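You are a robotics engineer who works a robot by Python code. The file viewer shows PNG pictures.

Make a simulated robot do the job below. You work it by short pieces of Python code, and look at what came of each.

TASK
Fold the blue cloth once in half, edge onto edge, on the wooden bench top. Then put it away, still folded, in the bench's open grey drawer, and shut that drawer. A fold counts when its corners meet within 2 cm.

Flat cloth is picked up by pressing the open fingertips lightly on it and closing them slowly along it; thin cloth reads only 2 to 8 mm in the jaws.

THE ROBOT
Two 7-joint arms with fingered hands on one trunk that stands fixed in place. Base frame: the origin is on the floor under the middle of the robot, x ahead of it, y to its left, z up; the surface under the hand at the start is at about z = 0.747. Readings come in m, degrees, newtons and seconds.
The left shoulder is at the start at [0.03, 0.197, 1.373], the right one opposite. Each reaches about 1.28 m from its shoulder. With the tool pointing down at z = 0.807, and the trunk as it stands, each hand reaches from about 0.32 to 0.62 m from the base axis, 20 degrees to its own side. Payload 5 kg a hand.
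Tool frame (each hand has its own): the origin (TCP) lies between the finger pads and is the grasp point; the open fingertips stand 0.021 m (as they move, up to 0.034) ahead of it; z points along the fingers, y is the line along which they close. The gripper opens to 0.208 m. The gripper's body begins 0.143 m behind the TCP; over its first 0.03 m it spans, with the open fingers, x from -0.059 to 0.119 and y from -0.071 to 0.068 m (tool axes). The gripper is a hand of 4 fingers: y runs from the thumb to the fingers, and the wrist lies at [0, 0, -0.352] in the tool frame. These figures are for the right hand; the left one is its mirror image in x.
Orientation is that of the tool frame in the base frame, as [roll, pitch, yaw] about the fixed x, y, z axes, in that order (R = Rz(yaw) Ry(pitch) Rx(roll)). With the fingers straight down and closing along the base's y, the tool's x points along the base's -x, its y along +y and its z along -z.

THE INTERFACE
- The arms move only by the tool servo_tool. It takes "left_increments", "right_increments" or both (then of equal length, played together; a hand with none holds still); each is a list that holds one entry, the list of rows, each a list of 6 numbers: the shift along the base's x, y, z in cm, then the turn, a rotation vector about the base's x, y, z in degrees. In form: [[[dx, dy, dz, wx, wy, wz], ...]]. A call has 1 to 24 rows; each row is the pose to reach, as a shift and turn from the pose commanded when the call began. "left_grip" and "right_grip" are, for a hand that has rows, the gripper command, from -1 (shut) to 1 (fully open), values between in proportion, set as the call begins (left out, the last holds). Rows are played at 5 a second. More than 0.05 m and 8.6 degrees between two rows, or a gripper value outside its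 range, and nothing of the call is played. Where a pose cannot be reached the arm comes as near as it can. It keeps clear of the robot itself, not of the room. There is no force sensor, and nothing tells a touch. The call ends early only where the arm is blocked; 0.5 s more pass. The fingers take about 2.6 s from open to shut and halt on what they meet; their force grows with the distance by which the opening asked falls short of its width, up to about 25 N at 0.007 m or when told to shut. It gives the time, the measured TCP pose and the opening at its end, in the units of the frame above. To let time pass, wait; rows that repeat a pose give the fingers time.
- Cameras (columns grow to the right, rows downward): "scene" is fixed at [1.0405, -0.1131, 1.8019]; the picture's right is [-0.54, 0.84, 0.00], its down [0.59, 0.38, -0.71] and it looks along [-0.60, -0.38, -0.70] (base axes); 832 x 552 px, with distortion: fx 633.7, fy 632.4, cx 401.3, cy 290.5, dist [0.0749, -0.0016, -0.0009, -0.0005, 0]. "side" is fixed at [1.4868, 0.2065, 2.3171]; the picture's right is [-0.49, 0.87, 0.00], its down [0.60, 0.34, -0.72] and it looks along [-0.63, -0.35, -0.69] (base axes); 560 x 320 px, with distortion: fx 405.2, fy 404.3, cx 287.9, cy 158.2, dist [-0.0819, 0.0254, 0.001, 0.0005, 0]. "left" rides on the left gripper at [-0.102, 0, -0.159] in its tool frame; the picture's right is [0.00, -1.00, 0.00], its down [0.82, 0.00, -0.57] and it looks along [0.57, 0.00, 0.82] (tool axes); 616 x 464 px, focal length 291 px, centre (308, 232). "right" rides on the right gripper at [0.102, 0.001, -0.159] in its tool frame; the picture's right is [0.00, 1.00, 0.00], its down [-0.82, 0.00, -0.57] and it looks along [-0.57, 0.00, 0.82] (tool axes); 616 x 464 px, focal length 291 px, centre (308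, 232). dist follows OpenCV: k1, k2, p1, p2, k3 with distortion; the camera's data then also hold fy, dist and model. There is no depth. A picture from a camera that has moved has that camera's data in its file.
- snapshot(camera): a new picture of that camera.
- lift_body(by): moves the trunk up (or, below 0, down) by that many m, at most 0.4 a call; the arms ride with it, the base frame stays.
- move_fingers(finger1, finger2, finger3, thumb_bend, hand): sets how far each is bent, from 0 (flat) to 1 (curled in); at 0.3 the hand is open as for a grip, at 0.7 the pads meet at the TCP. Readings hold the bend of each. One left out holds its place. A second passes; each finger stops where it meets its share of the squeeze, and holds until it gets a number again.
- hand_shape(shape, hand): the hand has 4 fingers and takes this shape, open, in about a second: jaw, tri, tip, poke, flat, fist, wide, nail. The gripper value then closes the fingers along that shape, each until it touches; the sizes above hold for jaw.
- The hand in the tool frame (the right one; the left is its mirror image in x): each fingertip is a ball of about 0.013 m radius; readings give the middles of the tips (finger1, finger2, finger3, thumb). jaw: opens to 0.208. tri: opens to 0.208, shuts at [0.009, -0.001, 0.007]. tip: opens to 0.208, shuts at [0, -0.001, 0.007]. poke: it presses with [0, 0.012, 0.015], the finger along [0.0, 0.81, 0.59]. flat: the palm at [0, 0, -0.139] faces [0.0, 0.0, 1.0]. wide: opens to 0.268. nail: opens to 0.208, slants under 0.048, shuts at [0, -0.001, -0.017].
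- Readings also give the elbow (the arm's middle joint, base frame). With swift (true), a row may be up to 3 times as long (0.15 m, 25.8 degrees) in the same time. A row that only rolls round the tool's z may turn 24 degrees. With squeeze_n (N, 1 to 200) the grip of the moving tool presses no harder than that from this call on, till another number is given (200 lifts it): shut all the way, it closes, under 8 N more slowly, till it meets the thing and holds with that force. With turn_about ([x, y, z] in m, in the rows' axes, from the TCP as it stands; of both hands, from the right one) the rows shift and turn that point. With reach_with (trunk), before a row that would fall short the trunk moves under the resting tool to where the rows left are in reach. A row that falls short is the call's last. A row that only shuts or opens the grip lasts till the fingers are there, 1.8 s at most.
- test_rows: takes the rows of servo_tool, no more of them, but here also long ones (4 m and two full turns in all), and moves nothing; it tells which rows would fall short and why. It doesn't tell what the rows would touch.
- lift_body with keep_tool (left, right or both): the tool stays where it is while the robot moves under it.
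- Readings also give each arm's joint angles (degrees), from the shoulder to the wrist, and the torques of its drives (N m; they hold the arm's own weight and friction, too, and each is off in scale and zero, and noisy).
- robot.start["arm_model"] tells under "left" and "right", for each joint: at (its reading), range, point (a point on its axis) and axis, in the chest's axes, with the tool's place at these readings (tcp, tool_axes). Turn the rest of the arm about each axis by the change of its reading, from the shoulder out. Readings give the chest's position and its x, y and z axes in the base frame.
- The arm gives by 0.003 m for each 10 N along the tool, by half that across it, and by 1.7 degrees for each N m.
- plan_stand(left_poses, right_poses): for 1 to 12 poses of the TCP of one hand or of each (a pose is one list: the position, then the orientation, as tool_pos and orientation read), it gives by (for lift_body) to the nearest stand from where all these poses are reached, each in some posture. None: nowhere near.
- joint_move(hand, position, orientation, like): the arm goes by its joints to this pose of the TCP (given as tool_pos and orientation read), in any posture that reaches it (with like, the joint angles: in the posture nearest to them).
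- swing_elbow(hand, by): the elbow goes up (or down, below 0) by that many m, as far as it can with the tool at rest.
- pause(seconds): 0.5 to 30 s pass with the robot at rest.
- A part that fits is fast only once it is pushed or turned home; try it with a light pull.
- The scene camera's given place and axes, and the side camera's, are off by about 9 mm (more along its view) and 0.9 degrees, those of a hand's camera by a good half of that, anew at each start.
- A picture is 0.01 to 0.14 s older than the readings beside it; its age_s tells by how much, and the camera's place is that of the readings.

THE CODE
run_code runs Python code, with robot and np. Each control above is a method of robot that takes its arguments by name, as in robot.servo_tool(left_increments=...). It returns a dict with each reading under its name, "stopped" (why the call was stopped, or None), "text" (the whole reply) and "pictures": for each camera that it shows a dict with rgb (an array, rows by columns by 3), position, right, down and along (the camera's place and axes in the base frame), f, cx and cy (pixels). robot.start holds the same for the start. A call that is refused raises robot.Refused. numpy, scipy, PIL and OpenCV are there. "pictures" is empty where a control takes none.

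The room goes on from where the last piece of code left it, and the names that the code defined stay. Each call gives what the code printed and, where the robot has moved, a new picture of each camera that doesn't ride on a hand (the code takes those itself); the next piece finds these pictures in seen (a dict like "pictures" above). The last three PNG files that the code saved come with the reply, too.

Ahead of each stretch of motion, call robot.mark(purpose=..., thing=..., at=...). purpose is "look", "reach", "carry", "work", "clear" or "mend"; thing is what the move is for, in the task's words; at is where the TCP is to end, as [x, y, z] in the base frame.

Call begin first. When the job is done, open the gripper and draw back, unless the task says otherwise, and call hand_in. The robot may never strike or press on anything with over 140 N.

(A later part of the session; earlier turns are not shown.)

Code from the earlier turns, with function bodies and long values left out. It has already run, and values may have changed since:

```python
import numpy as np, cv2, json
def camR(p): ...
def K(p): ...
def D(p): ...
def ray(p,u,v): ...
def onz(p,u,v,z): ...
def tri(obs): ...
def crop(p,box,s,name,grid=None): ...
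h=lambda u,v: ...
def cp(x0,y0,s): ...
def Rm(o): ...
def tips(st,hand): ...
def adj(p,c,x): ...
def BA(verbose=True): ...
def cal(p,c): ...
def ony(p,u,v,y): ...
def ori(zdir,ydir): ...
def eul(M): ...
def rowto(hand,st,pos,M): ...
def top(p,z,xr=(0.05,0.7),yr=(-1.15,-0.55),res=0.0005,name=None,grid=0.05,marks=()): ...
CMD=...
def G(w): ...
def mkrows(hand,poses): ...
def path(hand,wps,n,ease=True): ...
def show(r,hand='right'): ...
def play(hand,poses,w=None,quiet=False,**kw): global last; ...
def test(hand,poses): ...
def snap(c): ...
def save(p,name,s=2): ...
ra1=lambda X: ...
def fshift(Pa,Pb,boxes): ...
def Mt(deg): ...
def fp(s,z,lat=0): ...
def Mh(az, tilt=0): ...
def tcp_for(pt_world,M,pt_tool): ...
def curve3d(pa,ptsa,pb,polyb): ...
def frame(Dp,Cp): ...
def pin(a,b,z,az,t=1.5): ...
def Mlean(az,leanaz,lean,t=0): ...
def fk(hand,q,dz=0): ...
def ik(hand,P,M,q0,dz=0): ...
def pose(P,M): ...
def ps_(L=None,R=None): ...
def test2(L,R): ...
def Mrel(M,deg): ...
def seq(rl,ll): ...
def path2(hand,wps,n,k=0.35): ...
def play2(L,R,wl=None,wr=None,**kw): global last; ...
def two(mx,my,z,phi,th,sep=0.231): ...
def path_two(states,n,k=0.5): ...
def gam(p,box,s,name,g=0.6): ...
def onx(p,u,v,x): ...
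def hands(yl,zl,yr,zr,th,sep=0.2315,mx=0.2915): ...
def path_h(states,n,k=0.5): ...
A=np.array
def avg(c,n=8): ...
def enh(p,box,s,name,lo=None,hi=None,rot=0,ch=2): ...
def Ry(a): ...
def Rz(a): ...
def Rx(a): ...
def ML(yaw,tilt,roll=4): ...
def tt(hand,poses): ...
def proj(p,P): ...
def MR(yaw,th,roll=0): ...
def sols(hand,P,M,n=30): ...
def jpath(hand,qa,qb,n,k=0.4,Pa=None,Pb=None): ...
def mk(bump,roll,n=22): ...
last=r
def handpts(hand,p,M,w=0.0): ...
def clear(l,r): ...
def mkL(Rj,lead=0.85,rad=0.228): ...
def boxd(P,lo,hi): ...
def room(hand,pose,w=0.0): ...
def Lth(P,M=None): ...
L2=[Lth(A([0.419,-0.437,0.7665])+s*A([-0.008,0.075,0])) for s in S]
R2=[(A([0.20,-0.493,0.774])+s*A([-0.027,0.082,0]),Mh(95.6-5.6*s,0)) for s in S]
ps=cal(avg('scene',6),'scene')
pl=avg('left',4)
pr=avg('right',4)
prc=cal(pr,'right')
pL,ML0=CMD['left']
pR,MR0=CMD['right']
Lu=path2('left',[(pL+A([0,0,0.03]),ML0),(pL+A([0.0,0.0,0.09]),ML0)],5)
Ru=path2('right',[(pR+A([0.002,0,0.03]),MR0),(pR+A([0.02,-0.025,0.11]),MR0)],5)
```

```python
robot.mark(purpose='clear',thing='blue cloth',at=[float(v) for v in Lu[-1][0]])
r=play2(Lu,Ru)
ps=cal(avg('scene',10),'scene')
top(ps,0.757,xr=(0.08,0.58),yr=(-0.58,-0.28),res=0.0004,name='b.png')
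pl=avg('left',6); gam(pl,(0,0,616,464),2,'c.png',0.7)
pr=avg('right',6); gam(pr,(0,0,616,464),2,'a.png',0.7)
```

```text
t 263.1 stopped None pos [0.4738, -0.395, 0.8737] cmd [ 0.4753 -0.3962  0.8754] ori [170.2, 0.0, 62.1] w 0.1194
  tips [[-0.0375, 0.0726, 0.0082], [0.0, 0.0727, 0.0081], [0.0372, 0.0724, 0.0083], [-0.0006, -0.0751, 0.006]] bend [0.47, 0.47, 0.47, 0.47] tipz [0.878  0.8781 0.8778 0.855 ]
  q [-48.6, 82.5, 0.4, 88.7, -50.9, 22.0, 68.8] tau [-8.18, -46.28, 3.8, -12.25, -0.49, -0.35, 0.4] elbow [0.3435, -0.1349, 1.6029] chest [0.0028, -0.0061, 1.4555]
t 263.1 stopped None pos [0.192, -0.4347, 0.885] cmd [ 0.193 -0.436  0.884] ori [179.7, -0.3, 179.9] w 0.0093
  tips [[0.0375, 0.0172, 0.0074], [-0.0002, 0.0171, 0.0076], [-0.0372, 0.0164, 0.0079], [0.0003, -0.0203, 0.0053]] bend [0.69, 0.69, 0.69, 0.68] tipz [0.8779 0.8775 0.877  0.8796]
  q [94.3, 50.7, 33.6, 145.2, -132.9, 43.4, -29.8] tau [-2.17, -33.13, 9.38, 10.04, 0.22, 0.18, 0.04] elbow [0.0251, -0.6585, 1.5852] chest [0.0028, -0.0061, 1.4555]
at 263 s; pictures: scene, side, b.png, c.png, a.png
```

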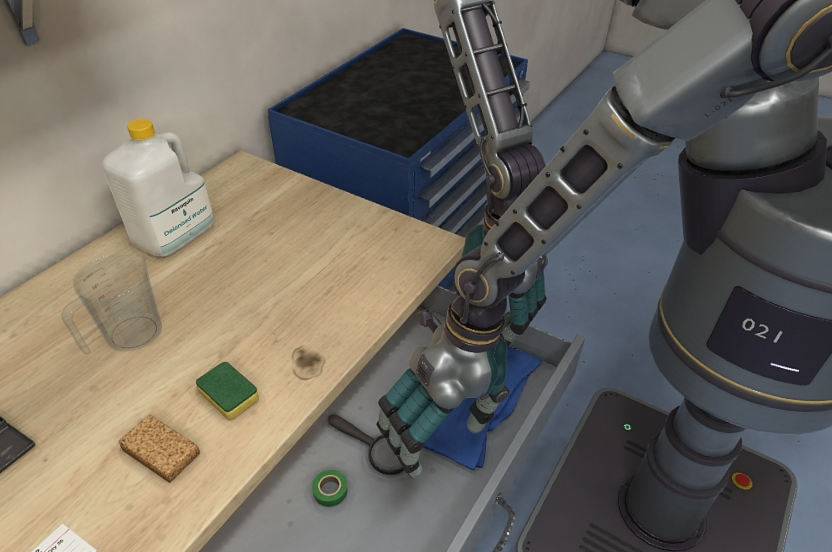

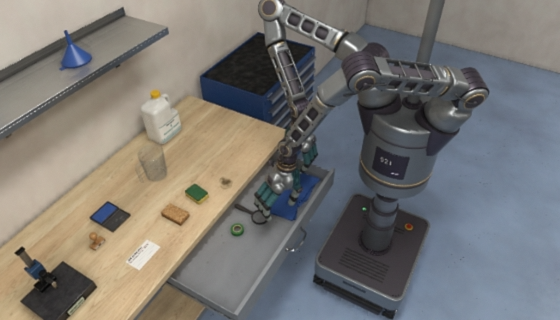

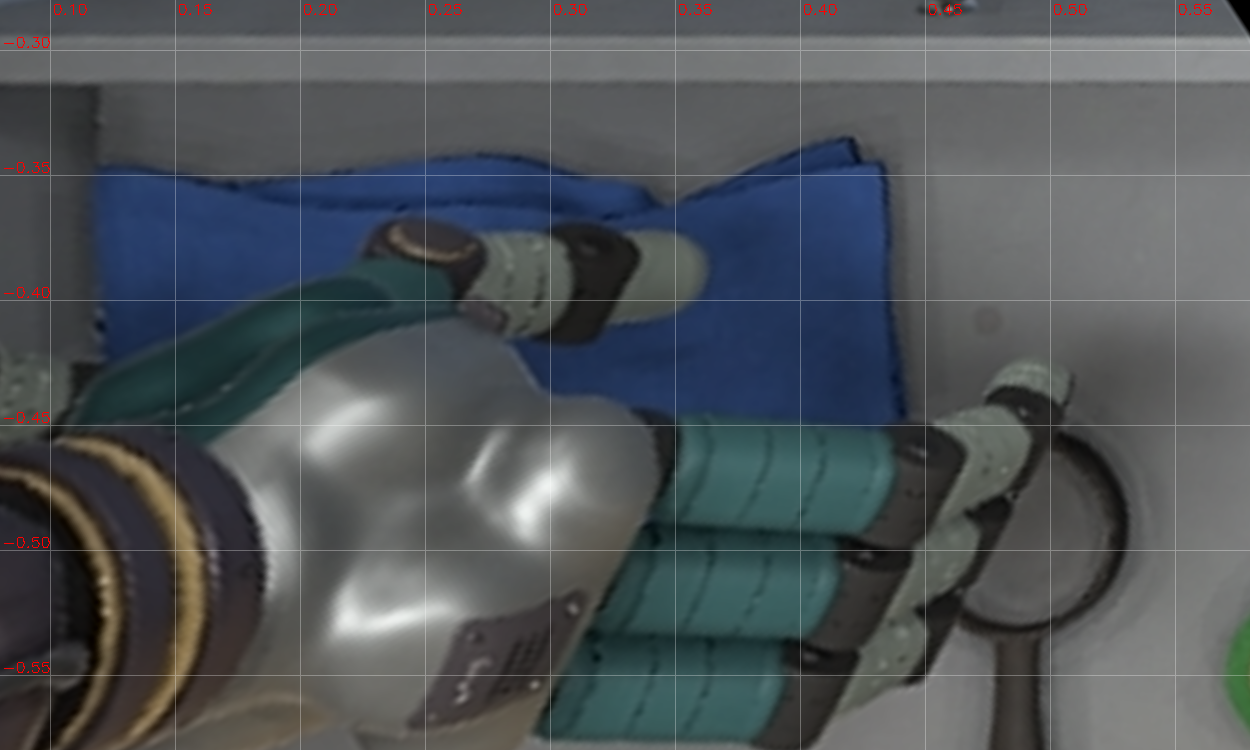

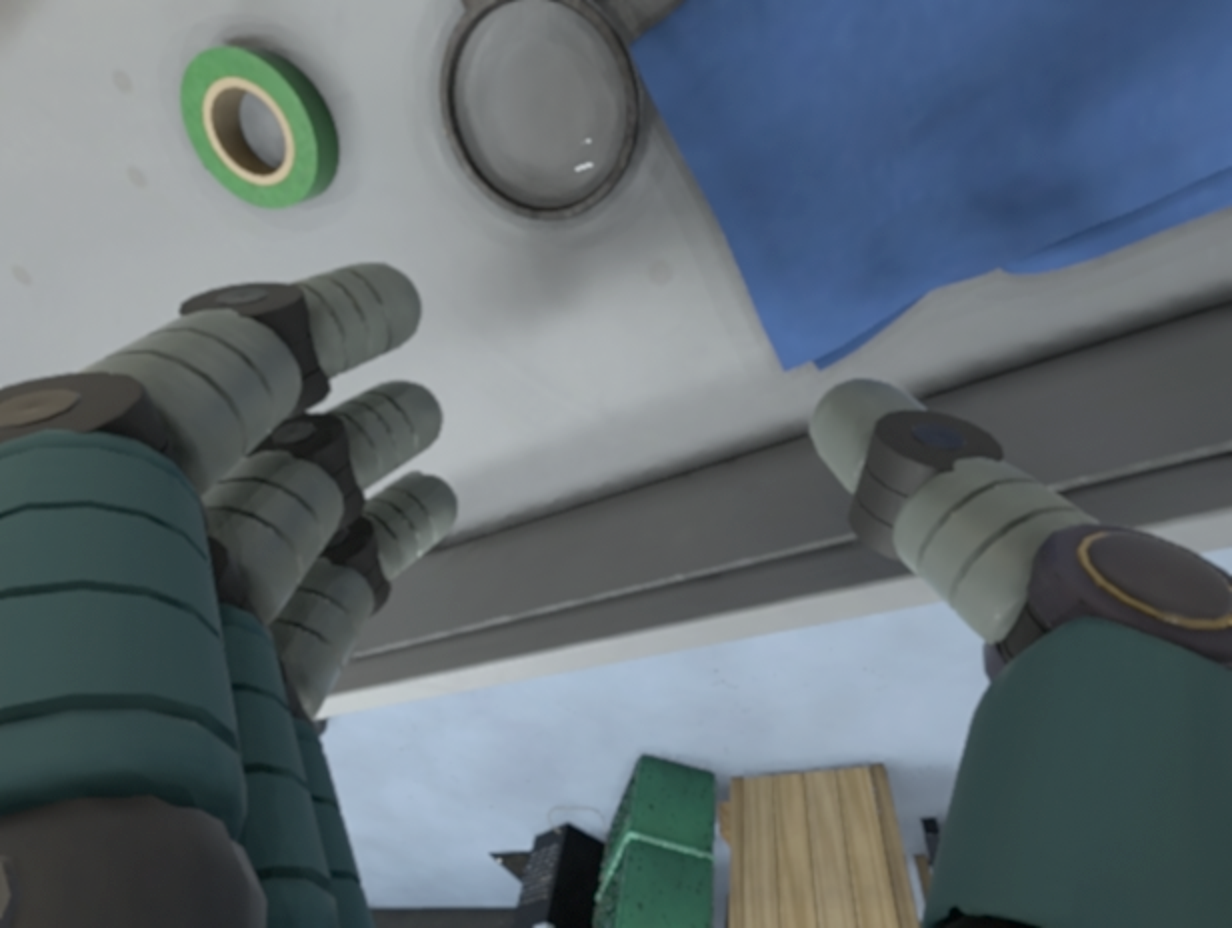

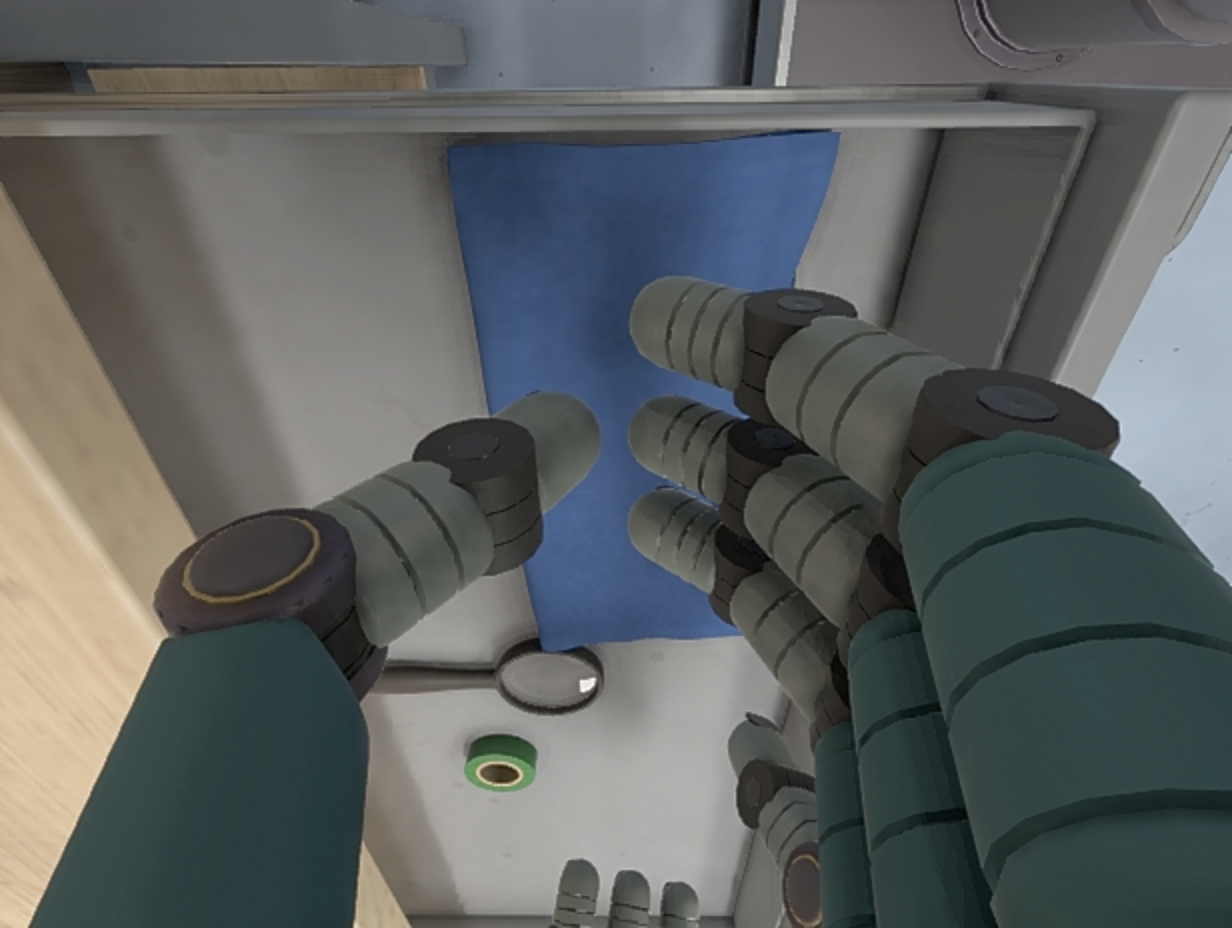

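```python
gam(ps,(468,450,498,475),40,'a.png',0.6)
gam(pl,(380,165,430,200),24,'b.png',0.7)
gam(pr,(370,50,440,100),16,'c.png',0.6)
```

```text
at 263 s; pictures: a.png, b.png, c.png
```

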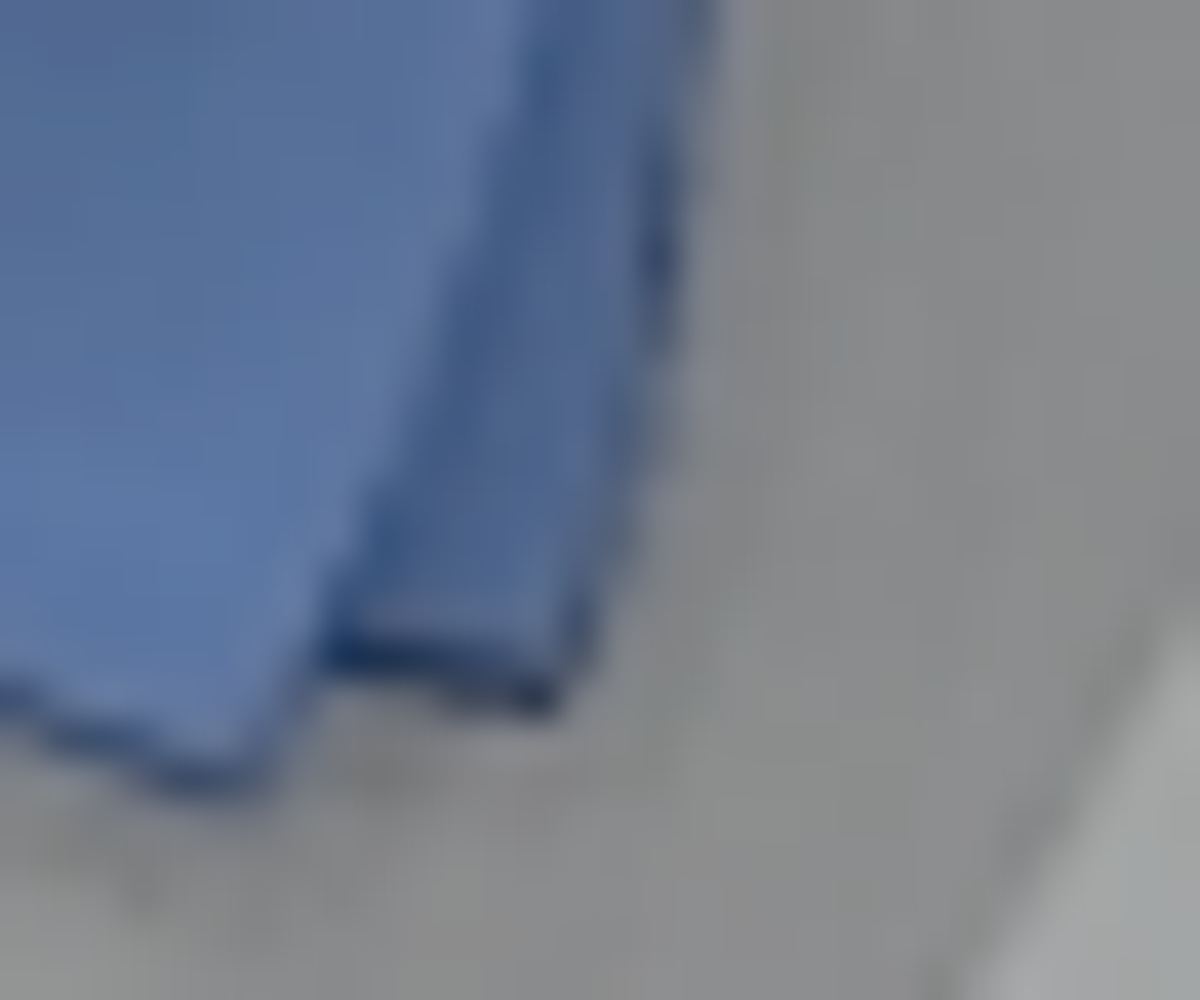

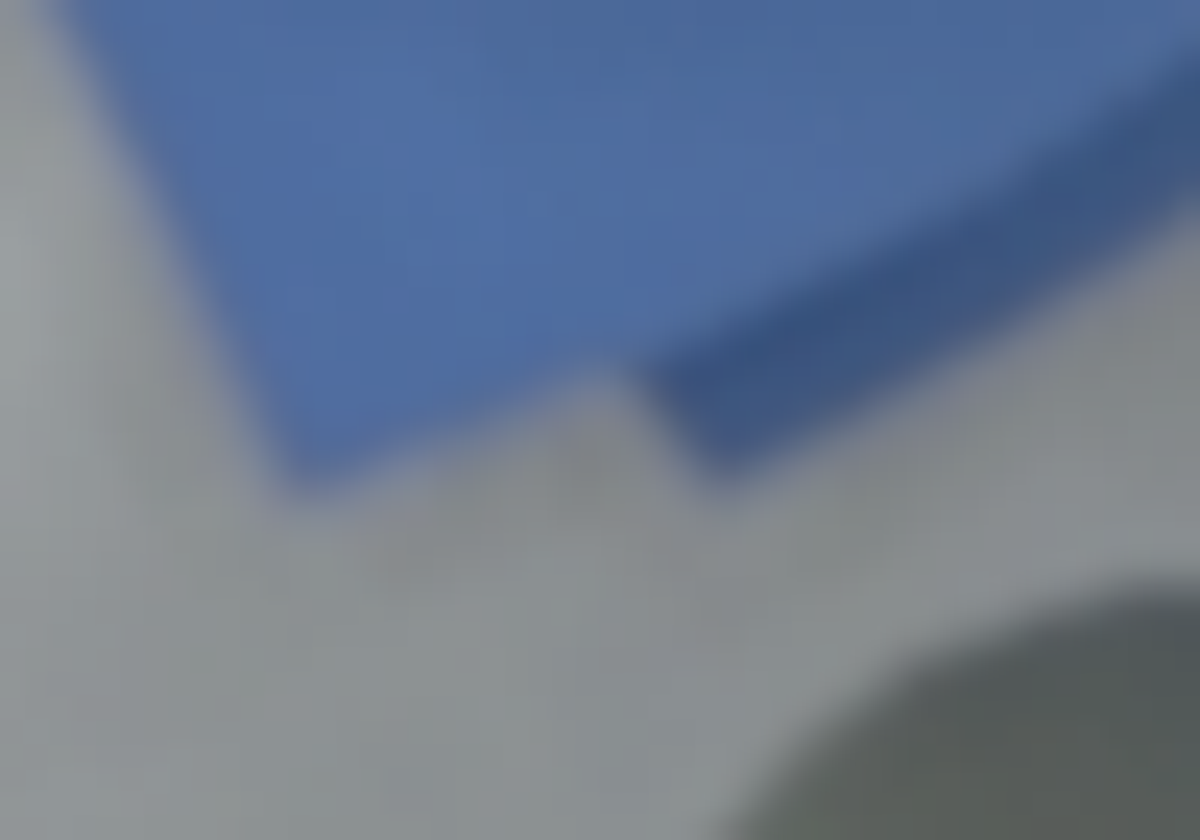

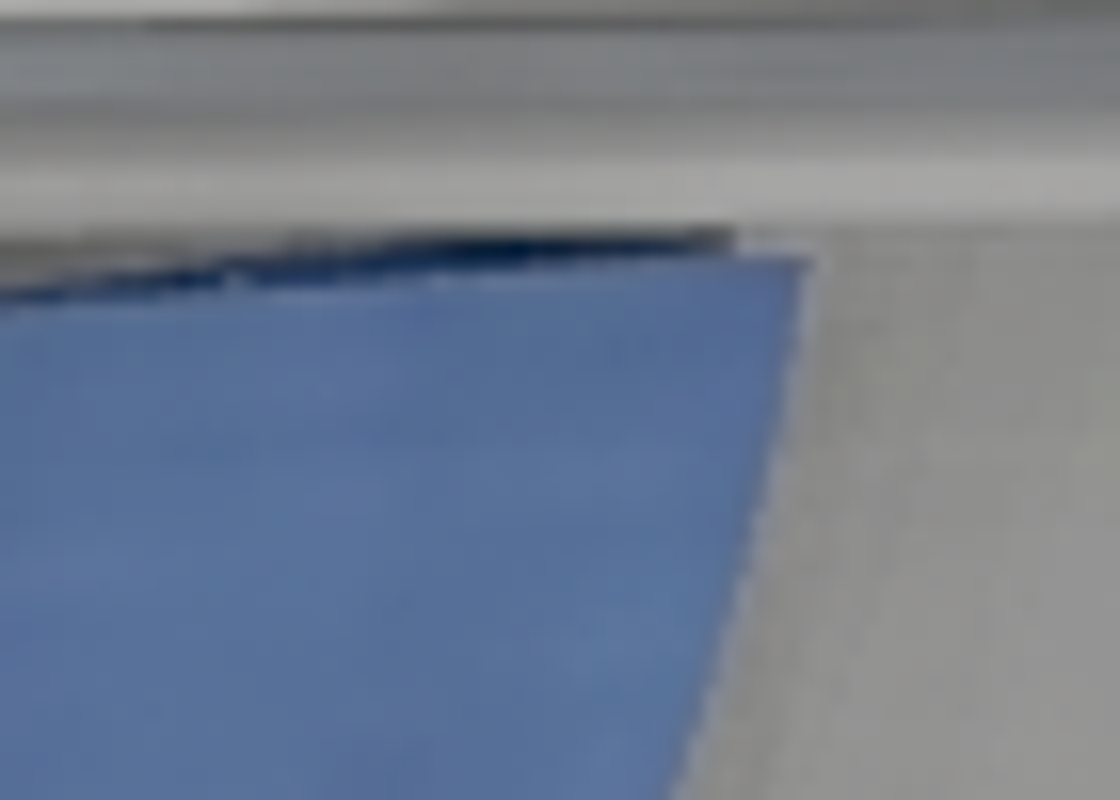

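```python
def px(box,s,x,y): return (box[0]+x/s-0.5, box[1]+y/s-0.5)
As=px((468,450),40,255,800); Cs=px((468,450),40,565,715)
Al=px((380,165),24,298,515); Cl=px((380,165),24,722,503)
tA=tri([(ps,*As),(pl,*Al)]); tC=tri([(ps,*Cs),(pl,*Cl)])
print(tA,tC)
a=tA[0] if isinstance(tA,tuple) else tA; c=tC[0] if isinstance(tC,tuple) else tC
print('tri dist',np.linalg.norm(a-c),a-c)
for zA,zC in ((0.757,0.757),(0.757,0.753),(0.760,0.753),(0.763,0.753)):
    d1=onz(ps,*As,zA)-onz(ps,*Cs,zC); d2=onz(pl,*Al,zA)-onz(pl,*Cl,zC)
    print(zA,zC,d1,np.linalg.norm(d1),d2,np.linalg.norm(d2))
prc=cal(pr,'right')
Br=px((370,50),16,808,258); Dr=px((370,50),16,738,240)
print(onz(prc,*Br,0.757),onz(prc,*Dr,0.753))
print('crease far',onz(prc,224,73.5,0.755))
gam(ps,(500,335,560,385),20,'a.png',0.6)
top(pl,0.757,xr=(0.2,0.5),yr=(-0.52,-0.30),res=0.0003,name='b.png')
top(prc,0.757,xr=(0.09,0.5),yr=(-0.55,-0.30),res=0.0004,name='c.png')
```

```text
(array([ 0.4292, -0.3434,  0.7548]), [0.0022, 0.0022]) (array([ 0.4139, -0.3347,  0.7492]), [0.0024, 0.0024])
tri dist 0.01850152370792931 [ 0.0153 -0.0087  0.0056]
0.757 0.757 [ 0.0117 -0.0099  0.    ] 0.015340410204004258 [ 0.0156 -0.006   0.    ] 0.016701720985307575
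0.757 0.753 [ 0.0141 -0.0091  0.004 ] 0.017197101379397485 [ 0.0154 -0.008   0.004 ] 0.01783563830787677
0.76 0.753 [ 0.0158 -0.0084  0.007 ] 0.019199515154689255 [ 0.0152 -0.0094  0.007 ] 0.019163654696177892
0.763 0.753 [ 0.0175 -0.0078  0.01  ] 0.021593850403602392 [ 0.0149 -0.0108  0.01  ] 0.020942907238262545
[ 0.1194 -0.344   0.757 ] [ 0.1189 -0.3466  0.753 ]
crease far [ 0.1245 -0.5085  0.755 ]
at 263 s; pictures: a.png, b.png, c.png
```

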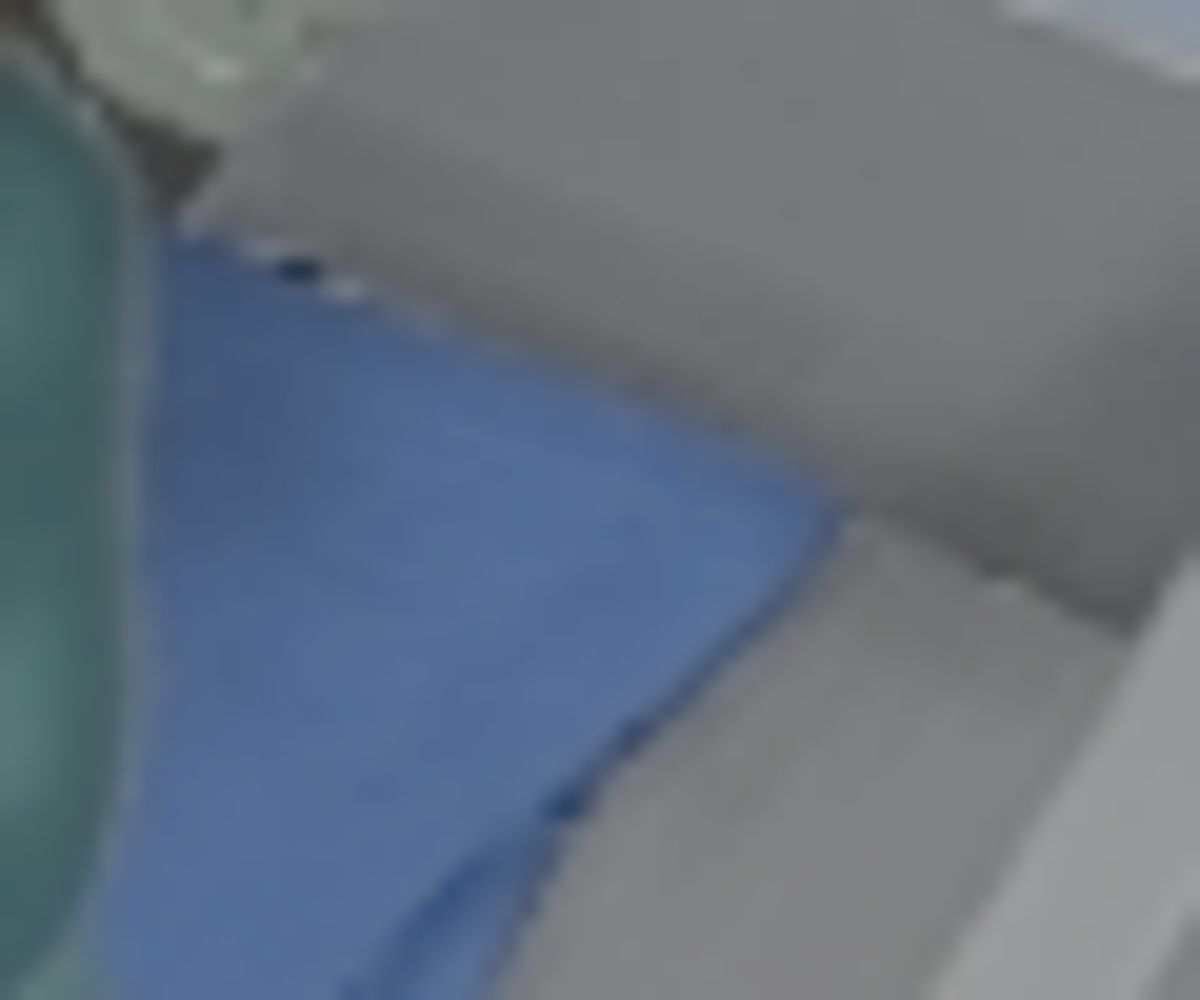

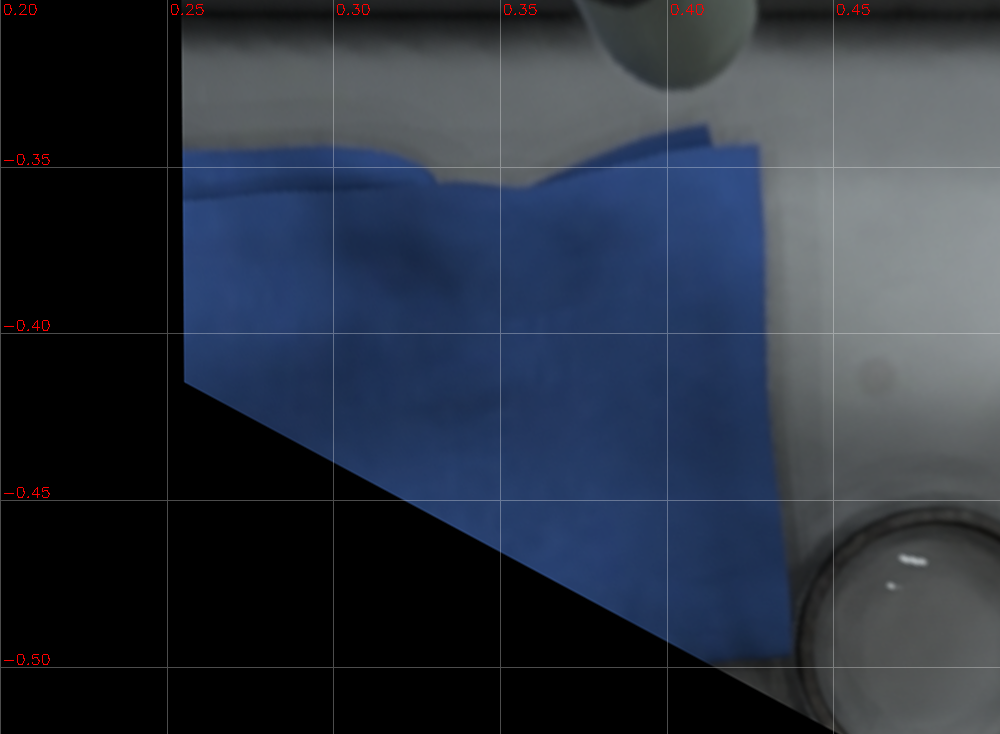

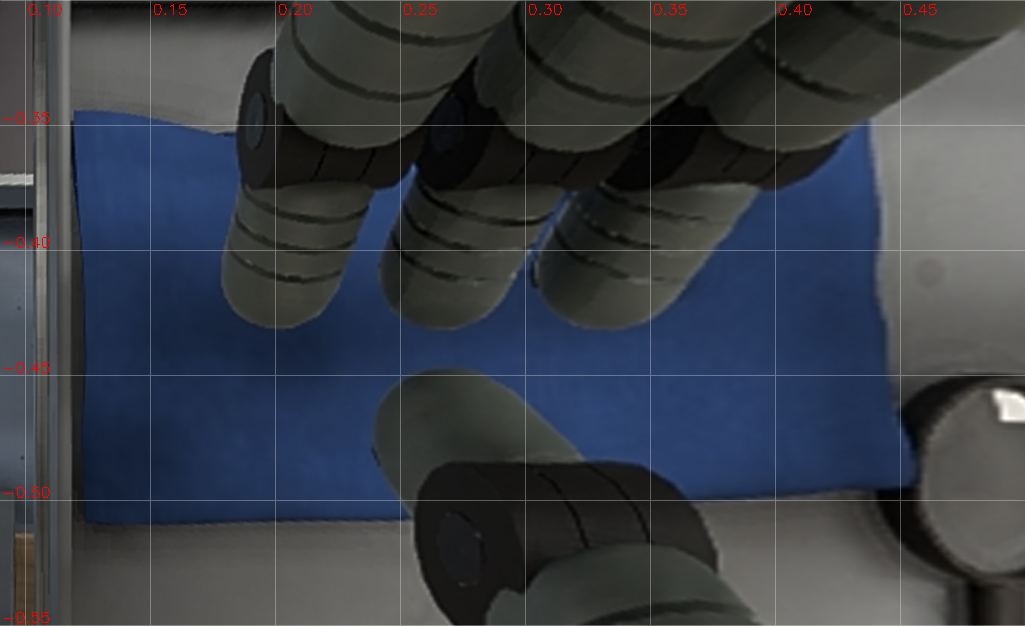

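```python
for az in (-28,-20,-15,-10):
  for lean in (0,8,15):
    M=Rx(lean)@Mh(az,13)
    p=Lth([0.412,-0.332,0.765],M)
    T=np.array([[-0.0375,0.0726,0.008],[0,0.0726,0.008],[0.037,0.0726,0.008]])@M.T+p[0]
    try: q=ik('left',p[0],M,last['left_joint angles'],0.09)
    except Exception as e: q=e
    print(az,lean,{k:round(float(v),3) for k,v in room('left',p,0.12).items()},T[:,2].round(3),T[:,1].round(3),q)
```

```text
-28 0 {'bench': 0.129, 'side': 0.215, 'front': -0.019, 'floor': 0.001} [0.796 0.796 0.796] [-0.433 -0.4   -0.367] (array([-55.0007,  91.9295, -10.713 ,  87.2931, -50.838 ,   8.4806,  75.6987]), np.float64(0.0016637138958547478))
-28 8 {'bench': 0.114, 'side': 0.215, 'front': -0.012, 'floor': 0.001} [0.782 0.787 0.791] [-0.436 -0.403 -0.371] (array([-51.1146,  94.3156,  -2.9804,  79.0953, -51.5099,  25.33  ,  70.5989]), np.float64(0.0004613487919630962))
-28 15 {'bench': 0.1, 'side': 0.215, 'front': -0.004, 'floor': 0.001} [0.769 0.778 0.786] [-0.437 -0.406 -0.374] (array([-50.824 ,  98.1842,   0.3512,  70.3896, -48.4538,  37.706 ,  64.8185]), np.float64(0.0015784819158456284))
-20 0 {'bench': 0.147, 'side': 0.211, 'front': -0.01, 'floor': 0.001} [0.796 0.796 0.796] [-0.417 -0.381 -0.347] (array([-56.1079,  92.1758, -11.8409,  87.1995, -47.0441,   9.4483,  80.7983]), np.float64(0.0017421028498928889))
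-20 8 {'bench': 0.12, 'side': 0.211, 'front': -0.002, 'floor': 0.001} [0.784 0.789 0.794] [-0.42  -0.385 -0.351] (array([-52.5825,  94.4731,  -4.6582,  78.9721, -48.8063,  25.9638,  77.1352]), np.float64(0.0005305401976619488))
-20 15 {'bench': 0.099, 'side': 0.211, 'front': 0.005, 'floor': 0.001} [0.773 0.782 0.791] [-0.422 -0.388 -0.354] (array([-52.1262,  98.2801,  -1.2931,  70.2358, -46.5204,  38.4739,  71.9649]), np.float64(0.0014550417074187833))
-15 0 {'bench': 0.147, 'side': 0.209, 'front': -0.004, 'floor': 0.001} [0.796 0.796 0.796] [-0.406 -0.369 -0.334] (array([-56.6852,  92.318 , -12.4254,  87.1297, -44.7596,  10.1847,  83.9585]), np.float64(0.0017699539168578593))
-15 8 {'bench': 0.12, 'side': 0.209, 'front': 0.004, 'floor': 0.001} [0.786 0.791 0.796] [-0.409 -0.373 -0.338] (array([-53.4193,  94.588 ,  -5.6169,  78.8824, -47.0413,  26.4749,  81.0746]), np.float64(0.000632414774933753))
-15 15 {'bench': 0.099, 'side': 0.209, 'front': 0.011, 'floor': 0.001} [0.776 0.786 0.795] [-0.411 -0.376 -0.342] (array([-52.887 ,  98.3604,  -2.2582,  70.1254, -45.2337,  39.0505,  76.3184]), np.float64(0.0014160676208528006))
-10 0 {'bench': 0.148, 'side': 0.208, 'front': 0.002, 'floor': 0.001} [0.796 0.796 0.796] [-0.394 -0.357 -0.321] (array([-57.1884,  92.4512, -12.9334,  87.0518, -42.5334,  11.0018,  87.1047]), np.float64(0.001787462888241916))
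-10 8 {'bench': 0.121, 'side': 0.208, 'front': 0.01, 'floor': 0.001} [0.787 0.792 0.798] [-0.398 -0.361 -0.325] (array([-54.1947,  94.7119,  -6.5081,  78.7838, -45.2349,  27.0649,  84.9202]), np.float64(0.0007445197132993309))
-10 15 {'bench': 0.101, 'side': 0.208, 'front': 0.015, 'floor': 0.001} [0.779 0.789 0.798] [-0.4   -0.364 -0.329] (array([-53.6058,  98.4537,  -3.1742,  70.0049, -43.8945,  39.6931,  80.5928]), np.float64(0.001403878638522652))
at 263 s; pictures: none, as the robot has not moved
```

```python
MLc=Rx(13)@Mh(-8,13)
Ph=A([0.413,-0.333,0.778])
Ld=path2('left',[Lth([0.412,-0.345,0.825],Rx(10)@Mh(-12,12)),Lth(Ph,MLc)],7)
Rd=path2('right',[(A([0.205,-0.42,0.81]),Mh(90,0)),(A([0.205,-0.415,0.774]),Mh(90,0))],7,k=0.7)
test2(Ld,Rd)
for l,r_ in zip(Ld,Rd): print(round(room('left',l,0.12)['front'],3),round(room('right',r_,0.008)['front'],3), round(clear(l,r_),3), r_[0].round(3))
ok=min(room('left',l,0.12)['front'] for l in Ld)>0.008 and min(clear(l,r_) for l,r_ in zip(Ld,Rd))>0.03
print(ok)
if ok:
    robot.mark(purpose='mend',thing='blue cloth',at=[float(v) for v in Ld[-1][0]])
    r=play2(Ld,Rd); print(tips(r,'left'))
    ps=cal(avg('scene',8),'scene'); pl=avg('left',6); pr=avg('right',6); prc=cal(pr,'right')
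    gam(ps,(430,400,520,490),12,'a.png',0.6)
    gam(pl,(200,80,616,360),3,'b.png',0.7)
    gam(pr,(250,300,450,464),6,'c.png',0.7)
```

```text
every row is in reach
left fingertips at the last pose, as now bent (base frame): [[0.549, -0.395, 0.796], [0.554, -0.359, 0.804], [0.56, -0.323, 0.813], [0.411, -0.332, 0.779]]
right fingertips at the last pose, as now bent (base frame): [[0.168, -0.398, 0.766], [0.205, -0.398, 0.766], [0.242, -0.398, 0.766], [0.205, -0.435, 0.769]]
0.033 0.078 0.11 [ 0.195 -0.434  0.875]
0.031 0.067 0.101 [ 0.199 -0.43   0.86 ]
0.029 0.05 0.094 [ 0.203 -0.426  0.84 ]
0.027 0.034 0.089 [ 0.205 -0.422  0.819]
0.024 0.024 0.087 [ 0.205 -0.418  0.799]
0.019 0.021 0.084 [ 0.205 -0.416  0.783]
0.013 0.02 0.081 [ 0.205 -0.415  0.774]
True
t 265.0 stopped None pos [0.4823, -0.3471, 0.798] cmd [ 0.484  -0.3478  0.7979] ori [168.9, -12.9, 81.9] w 0.1194
  tips [[-0.0375, 0.0726, 0.0082], [0.0, 0.0727, 0.0081], [0.0372, 0.0724, 0.0083], [-0.0006, -0.0751, 0.006]] bend [0.47, 0.47, 0.47, 0.47] tipz [0.7954 0.8039 0.812  0.778 ]
  q [-54.6, 94.5, -4.5, 75.7, -43.5, 36.0, 83.8] tau [-7.15, -46.88, -1.74, -11.88, -0.95, 1.13, 0.25] elbow [0.3064, -0.1929, 1.5176] chest [0.0023, -0.0059, 1.4551]
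t 265.0 stopped None pos [0.2048, -0.4145, 0.7757] cmd [ 0.205 -0.415  0.774] ori [-180.0, -0.3, 179.9] w 0.0095
  tips [[0.0375, 0.0172, 0.0074], [0.0001, 0.0159, 0.0078], [-0.0376, 0.0157, 0.0079], [-0.0005, -0.0195, 0.0055]] bend [0.69, 0.69, 0.69, 0.68] tipz [0.7685 0.7679 0.7676 0.7702]
  q [91.8, 67.1, 28.8, 135.8, -141.5, 49.7, -27.4] tau [-2.26, -31.27, 9.61, 12.09, -0.03, -0.49, 0.04] elbow [0.0361, -0.6756, 1.4445] chest [0.0023, -0.0059, 1.4551]
[[ 0.5491 -0.3949  0.7954]
 [ 0.5543 -0.3587  0.8039]
 [ 0.5591 -0.3227  0.812 ]
 [ 0.411  -0.333   0.778 ]]
at 265 s; pictures: scene, side, a.png, b.png, c.png
```

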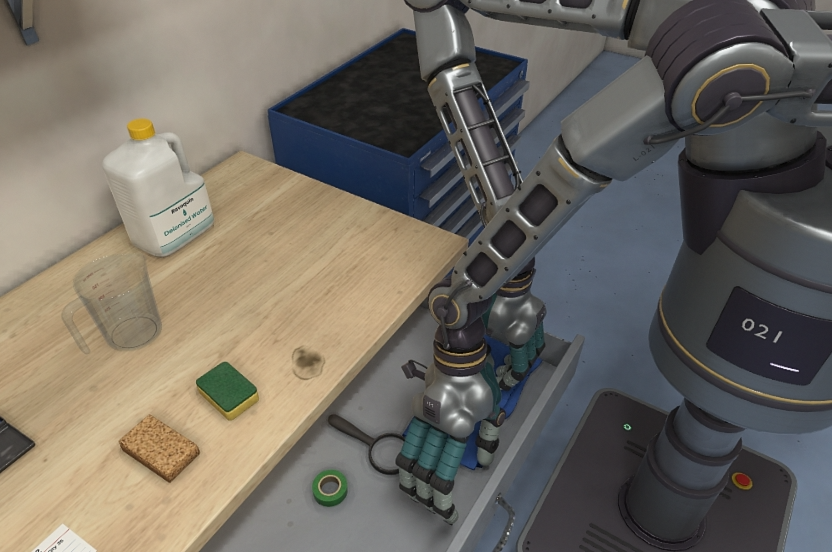

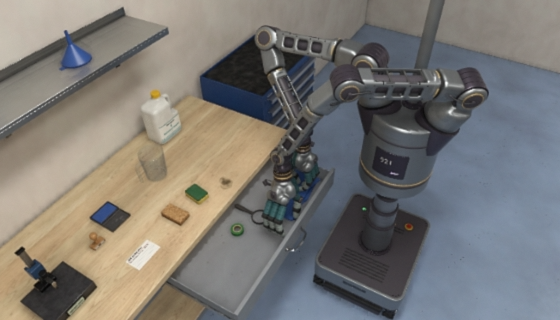

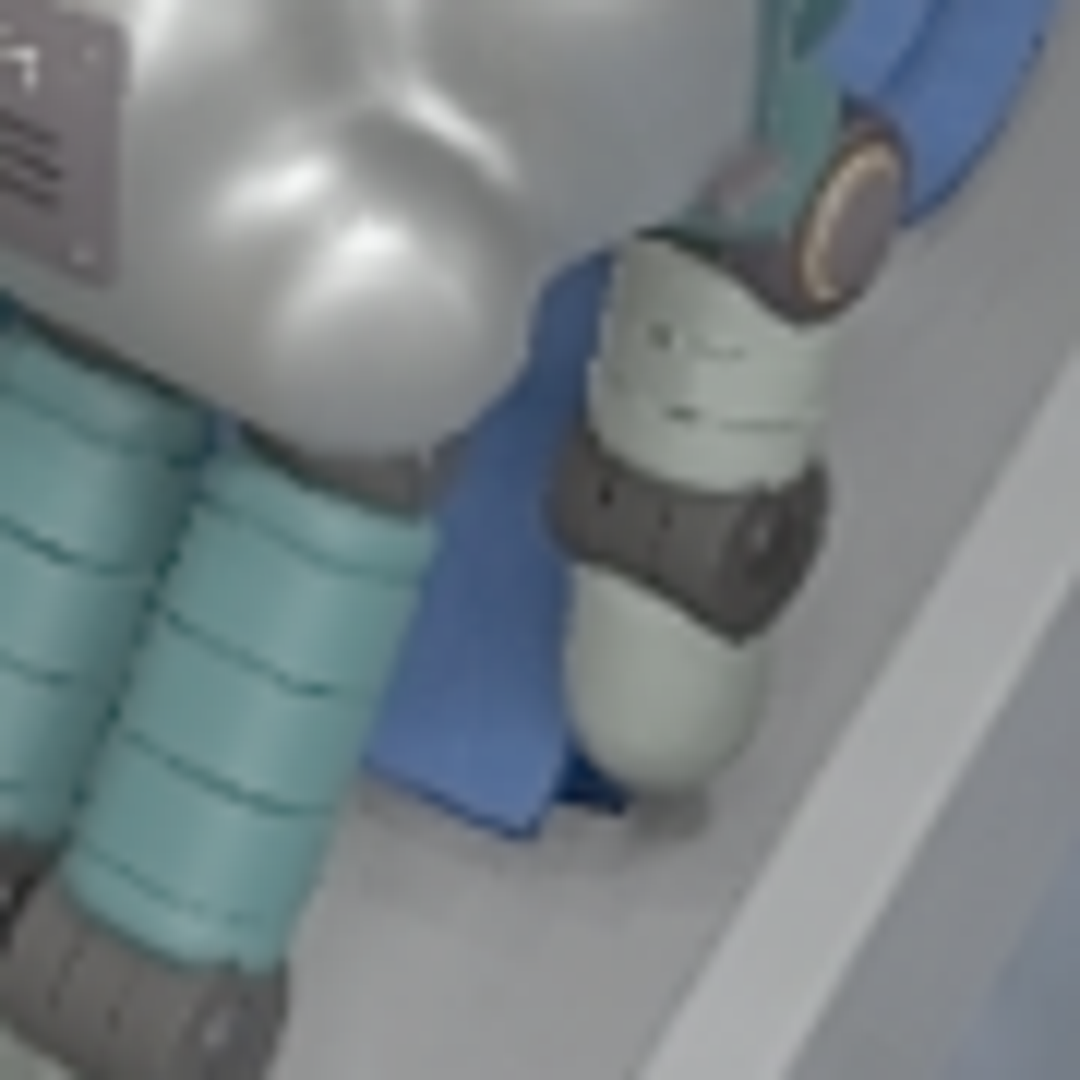

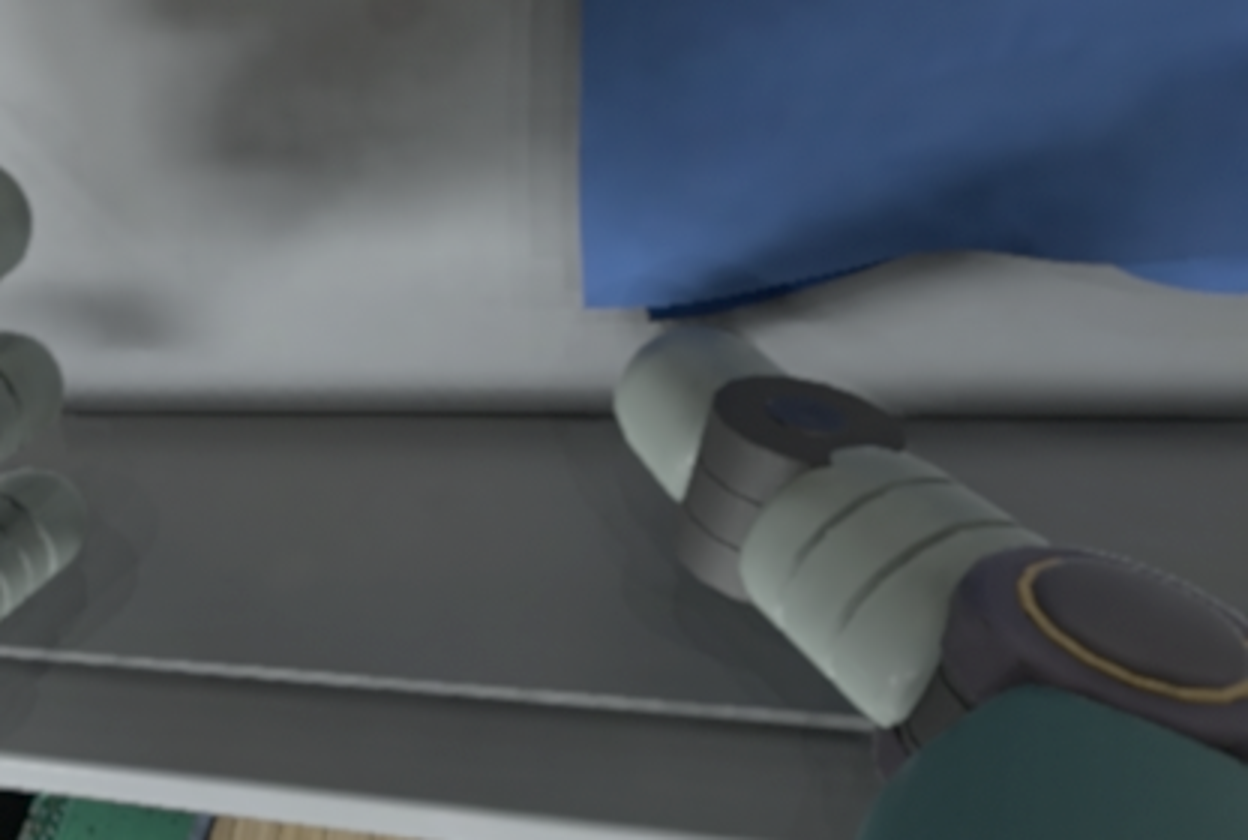

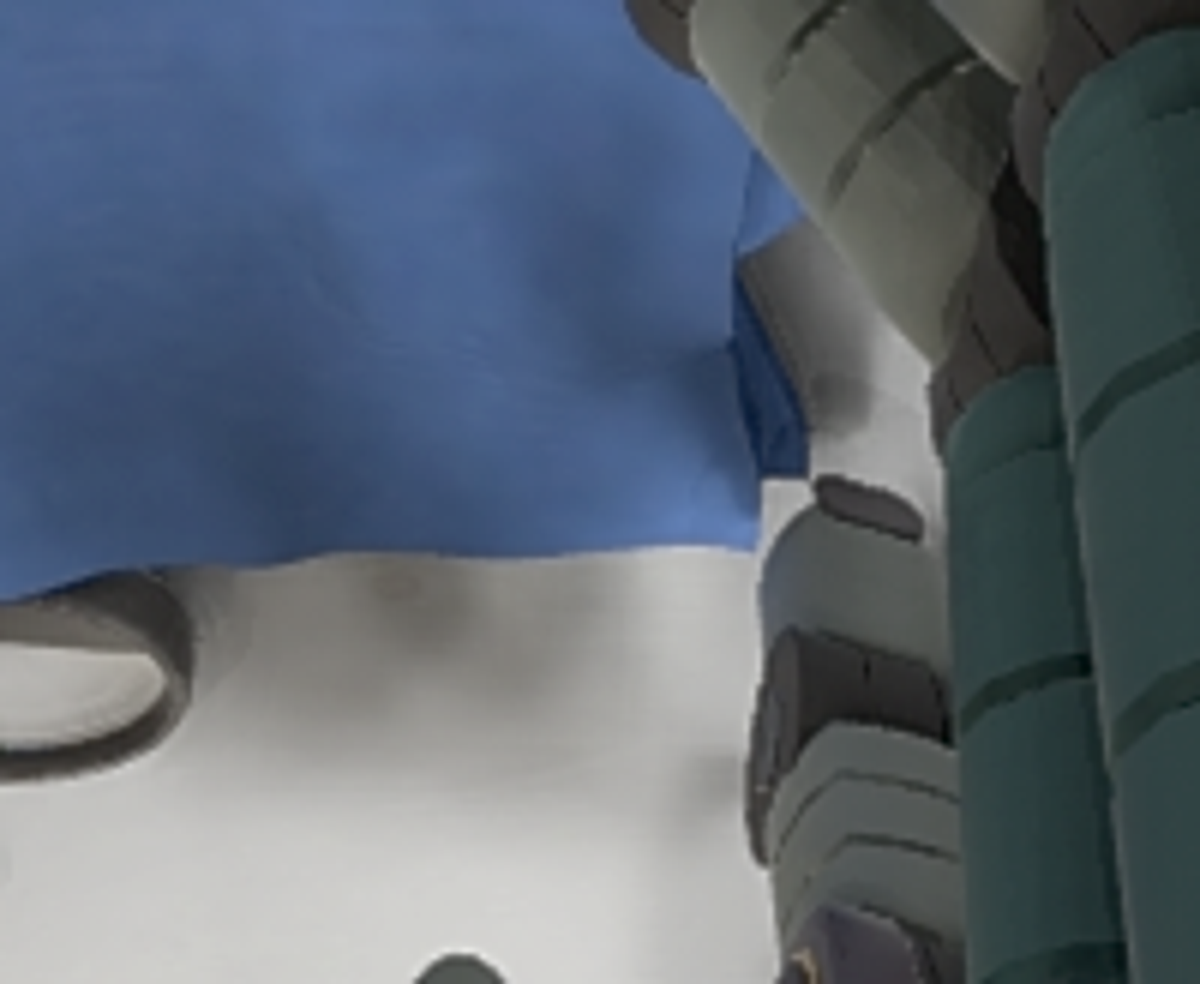

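```python
As=px((430,400),12,533,840); Cs=px((430,400),12,628,815); Ts=px((430,400),12,662,700)
Al=px((200,80),3,585,309); Cl=px((200,80),3,649,322); Tl=px((200,80),3,692,402)
Ar=px((250,300),6,756,551); Cr=px((250,300),6,808,478); Tr=px((250,300),6,855,590)
for n,(s_,l_,r_) in dict(A=(As,Al,Ar),C=(Cs,Cl,Cr),T=(Ts,Tl,Tr)).items():
    print(n,'sl',tri([(ps,*s_),(pl,*l_)]),'sr',tri([(ps,*s_),(prc,*r_)]),'all',tri([(ps,*s_),(pl,*l_),(prc,*r_)]))
Tc=tips(r,'left')[3]
print('thumb proj', proj(ps,Tc),Ts, proj(pl,Tc),Tl, proj(prc,Tc),Tr)
for p_,T_,C_,A_ in ((ps,Ts,Cs,As),(pl,Tl,Cl,Al),(prc,Tr,Cr,Ar)):
    print(onz(p_,*T_,0.778),onz(p_,*C_,0.753),onz(p_,*A_,0.758))
```

```text
A sl (array([ 0.4297, -0.3446,  0.7539]), [0.0008, 0.0008]) sr (array([ 0.4339, -0.3428,  0.7601]), [0.0008, 0.0008]) all (array([ 0.4313, -0.3443,  0.7585]), [0.0016, 0.0034, 0.0032])
C sl (array([ 0.4144, -0.3357,  0.7481]), [0.0008, 0.0008]) sr (array([ 0.4189, -0.334 ,  0.7546]), [0.0006, 0.0006]) all (array([ 0.4163, -0.3356,  0.753 ]), [0.0016, 0.0035, 0.0031])
T sl (array([ 0.4079, -0.3348,  0.7743]), [0.0021, 0.0021]) sr (array([ 0.4119, -0.3329,  0.7778]), [0.0016, 0.0016]) all (array([ 0.4089, -0.334 ,  0.777 ]), [0.0026, 0.0029, 0.0027])
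thumb proj [[485.7638 457.8397]] (484.6666666666667, 457.8333333333333) [[422.3256 217.5879]] (430.16666666666663, 213.5) [[390.6206 397.906 ]] (392.0, 397.8333333333333)
[ 0.4124 -0.3344  0.778 ] [ 0.4181 -0.3349  0.753 ] [ 0.4328 -0.344   0.758 ]
[ 0.4066 -0.3367  0.778 ] [ 0.4143 -0.3391  0.753 ] [ 0.4292 -0.3473  0.758 ]
[ 0.4109 -0.3316  0.778 ] [ 0.4217 -0.3327  0.753 ] [ 0.4378 -0.3411  0.758 ]
at 265 s; pictures: none, as the robot has not moved
```

```python
robot.mark(purpose='mend',thing='blue cloth',at=[float(v) for v in Lth([0.432,-0.337,0.7635],MLc)[0]])
P=[[0.413,-0.334,0.769],[0.413,-0.334,0.7645],[0.413,-0.334,0.7635],[0.416,-0.3345,0.7635],[0.422,-0.3355,0.7635],[0.428,-0.3365,0.7635],[0.432,-0.337,0.7635]]
r=play('left',[Lth(p,MLc) for p in P]); print(tips(r,'left'))
ps=cal(avg('scene',8),'scene'); pl=avg('left',6); pr=avg('right',6); prc=cal(pr,'right')
gam(ps,(430,400,520,490),12,'a.png',0.6)
gam(pl,(200,80,616,360),3,'b.png',0.7)
gam(pr,(250,300,450,464),6,'c.png',0.7)
```

```text
t 266.9 stopped None pos [0.5002, -0.3515, 0.7855] cmd [ 0.503  -0.3518  0.7834] ori [169.4, -13.0, 81.5] w 0.1195
  tips [[-0.0375, 0.0726, 0.0082], [0.0, 0.0727, 0.0081], [0.0372, 0.0724, 0.0083], [-0.0002, -0.0758, 0.0066]] bend [0.47, 0.47, 0.47, 0.47] tipz [0.7822 0.7908 0.7989 0.7655]
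  q [-52.6, 96.7, -4.1, 71.4, -43.0, 37.5, 80.9] tau [-8.0, -47.44, -1.18, -12.76, -1.12, 0.6, 0.56] elbow [0.3192, -0.1863, 1.4921] chest [0.0024, -0.0058, 1.455]
[[ 0.5667 -0.3996  0.7822]
 [ 0.5722 -0.3635  0.7908]
 [ 0.5773 -0.3275  0.7989]
 [ 0.4284 -0.3363  0.7655]]
at 267 s; pictures: scene, side, a.png, b.png, c.png
```

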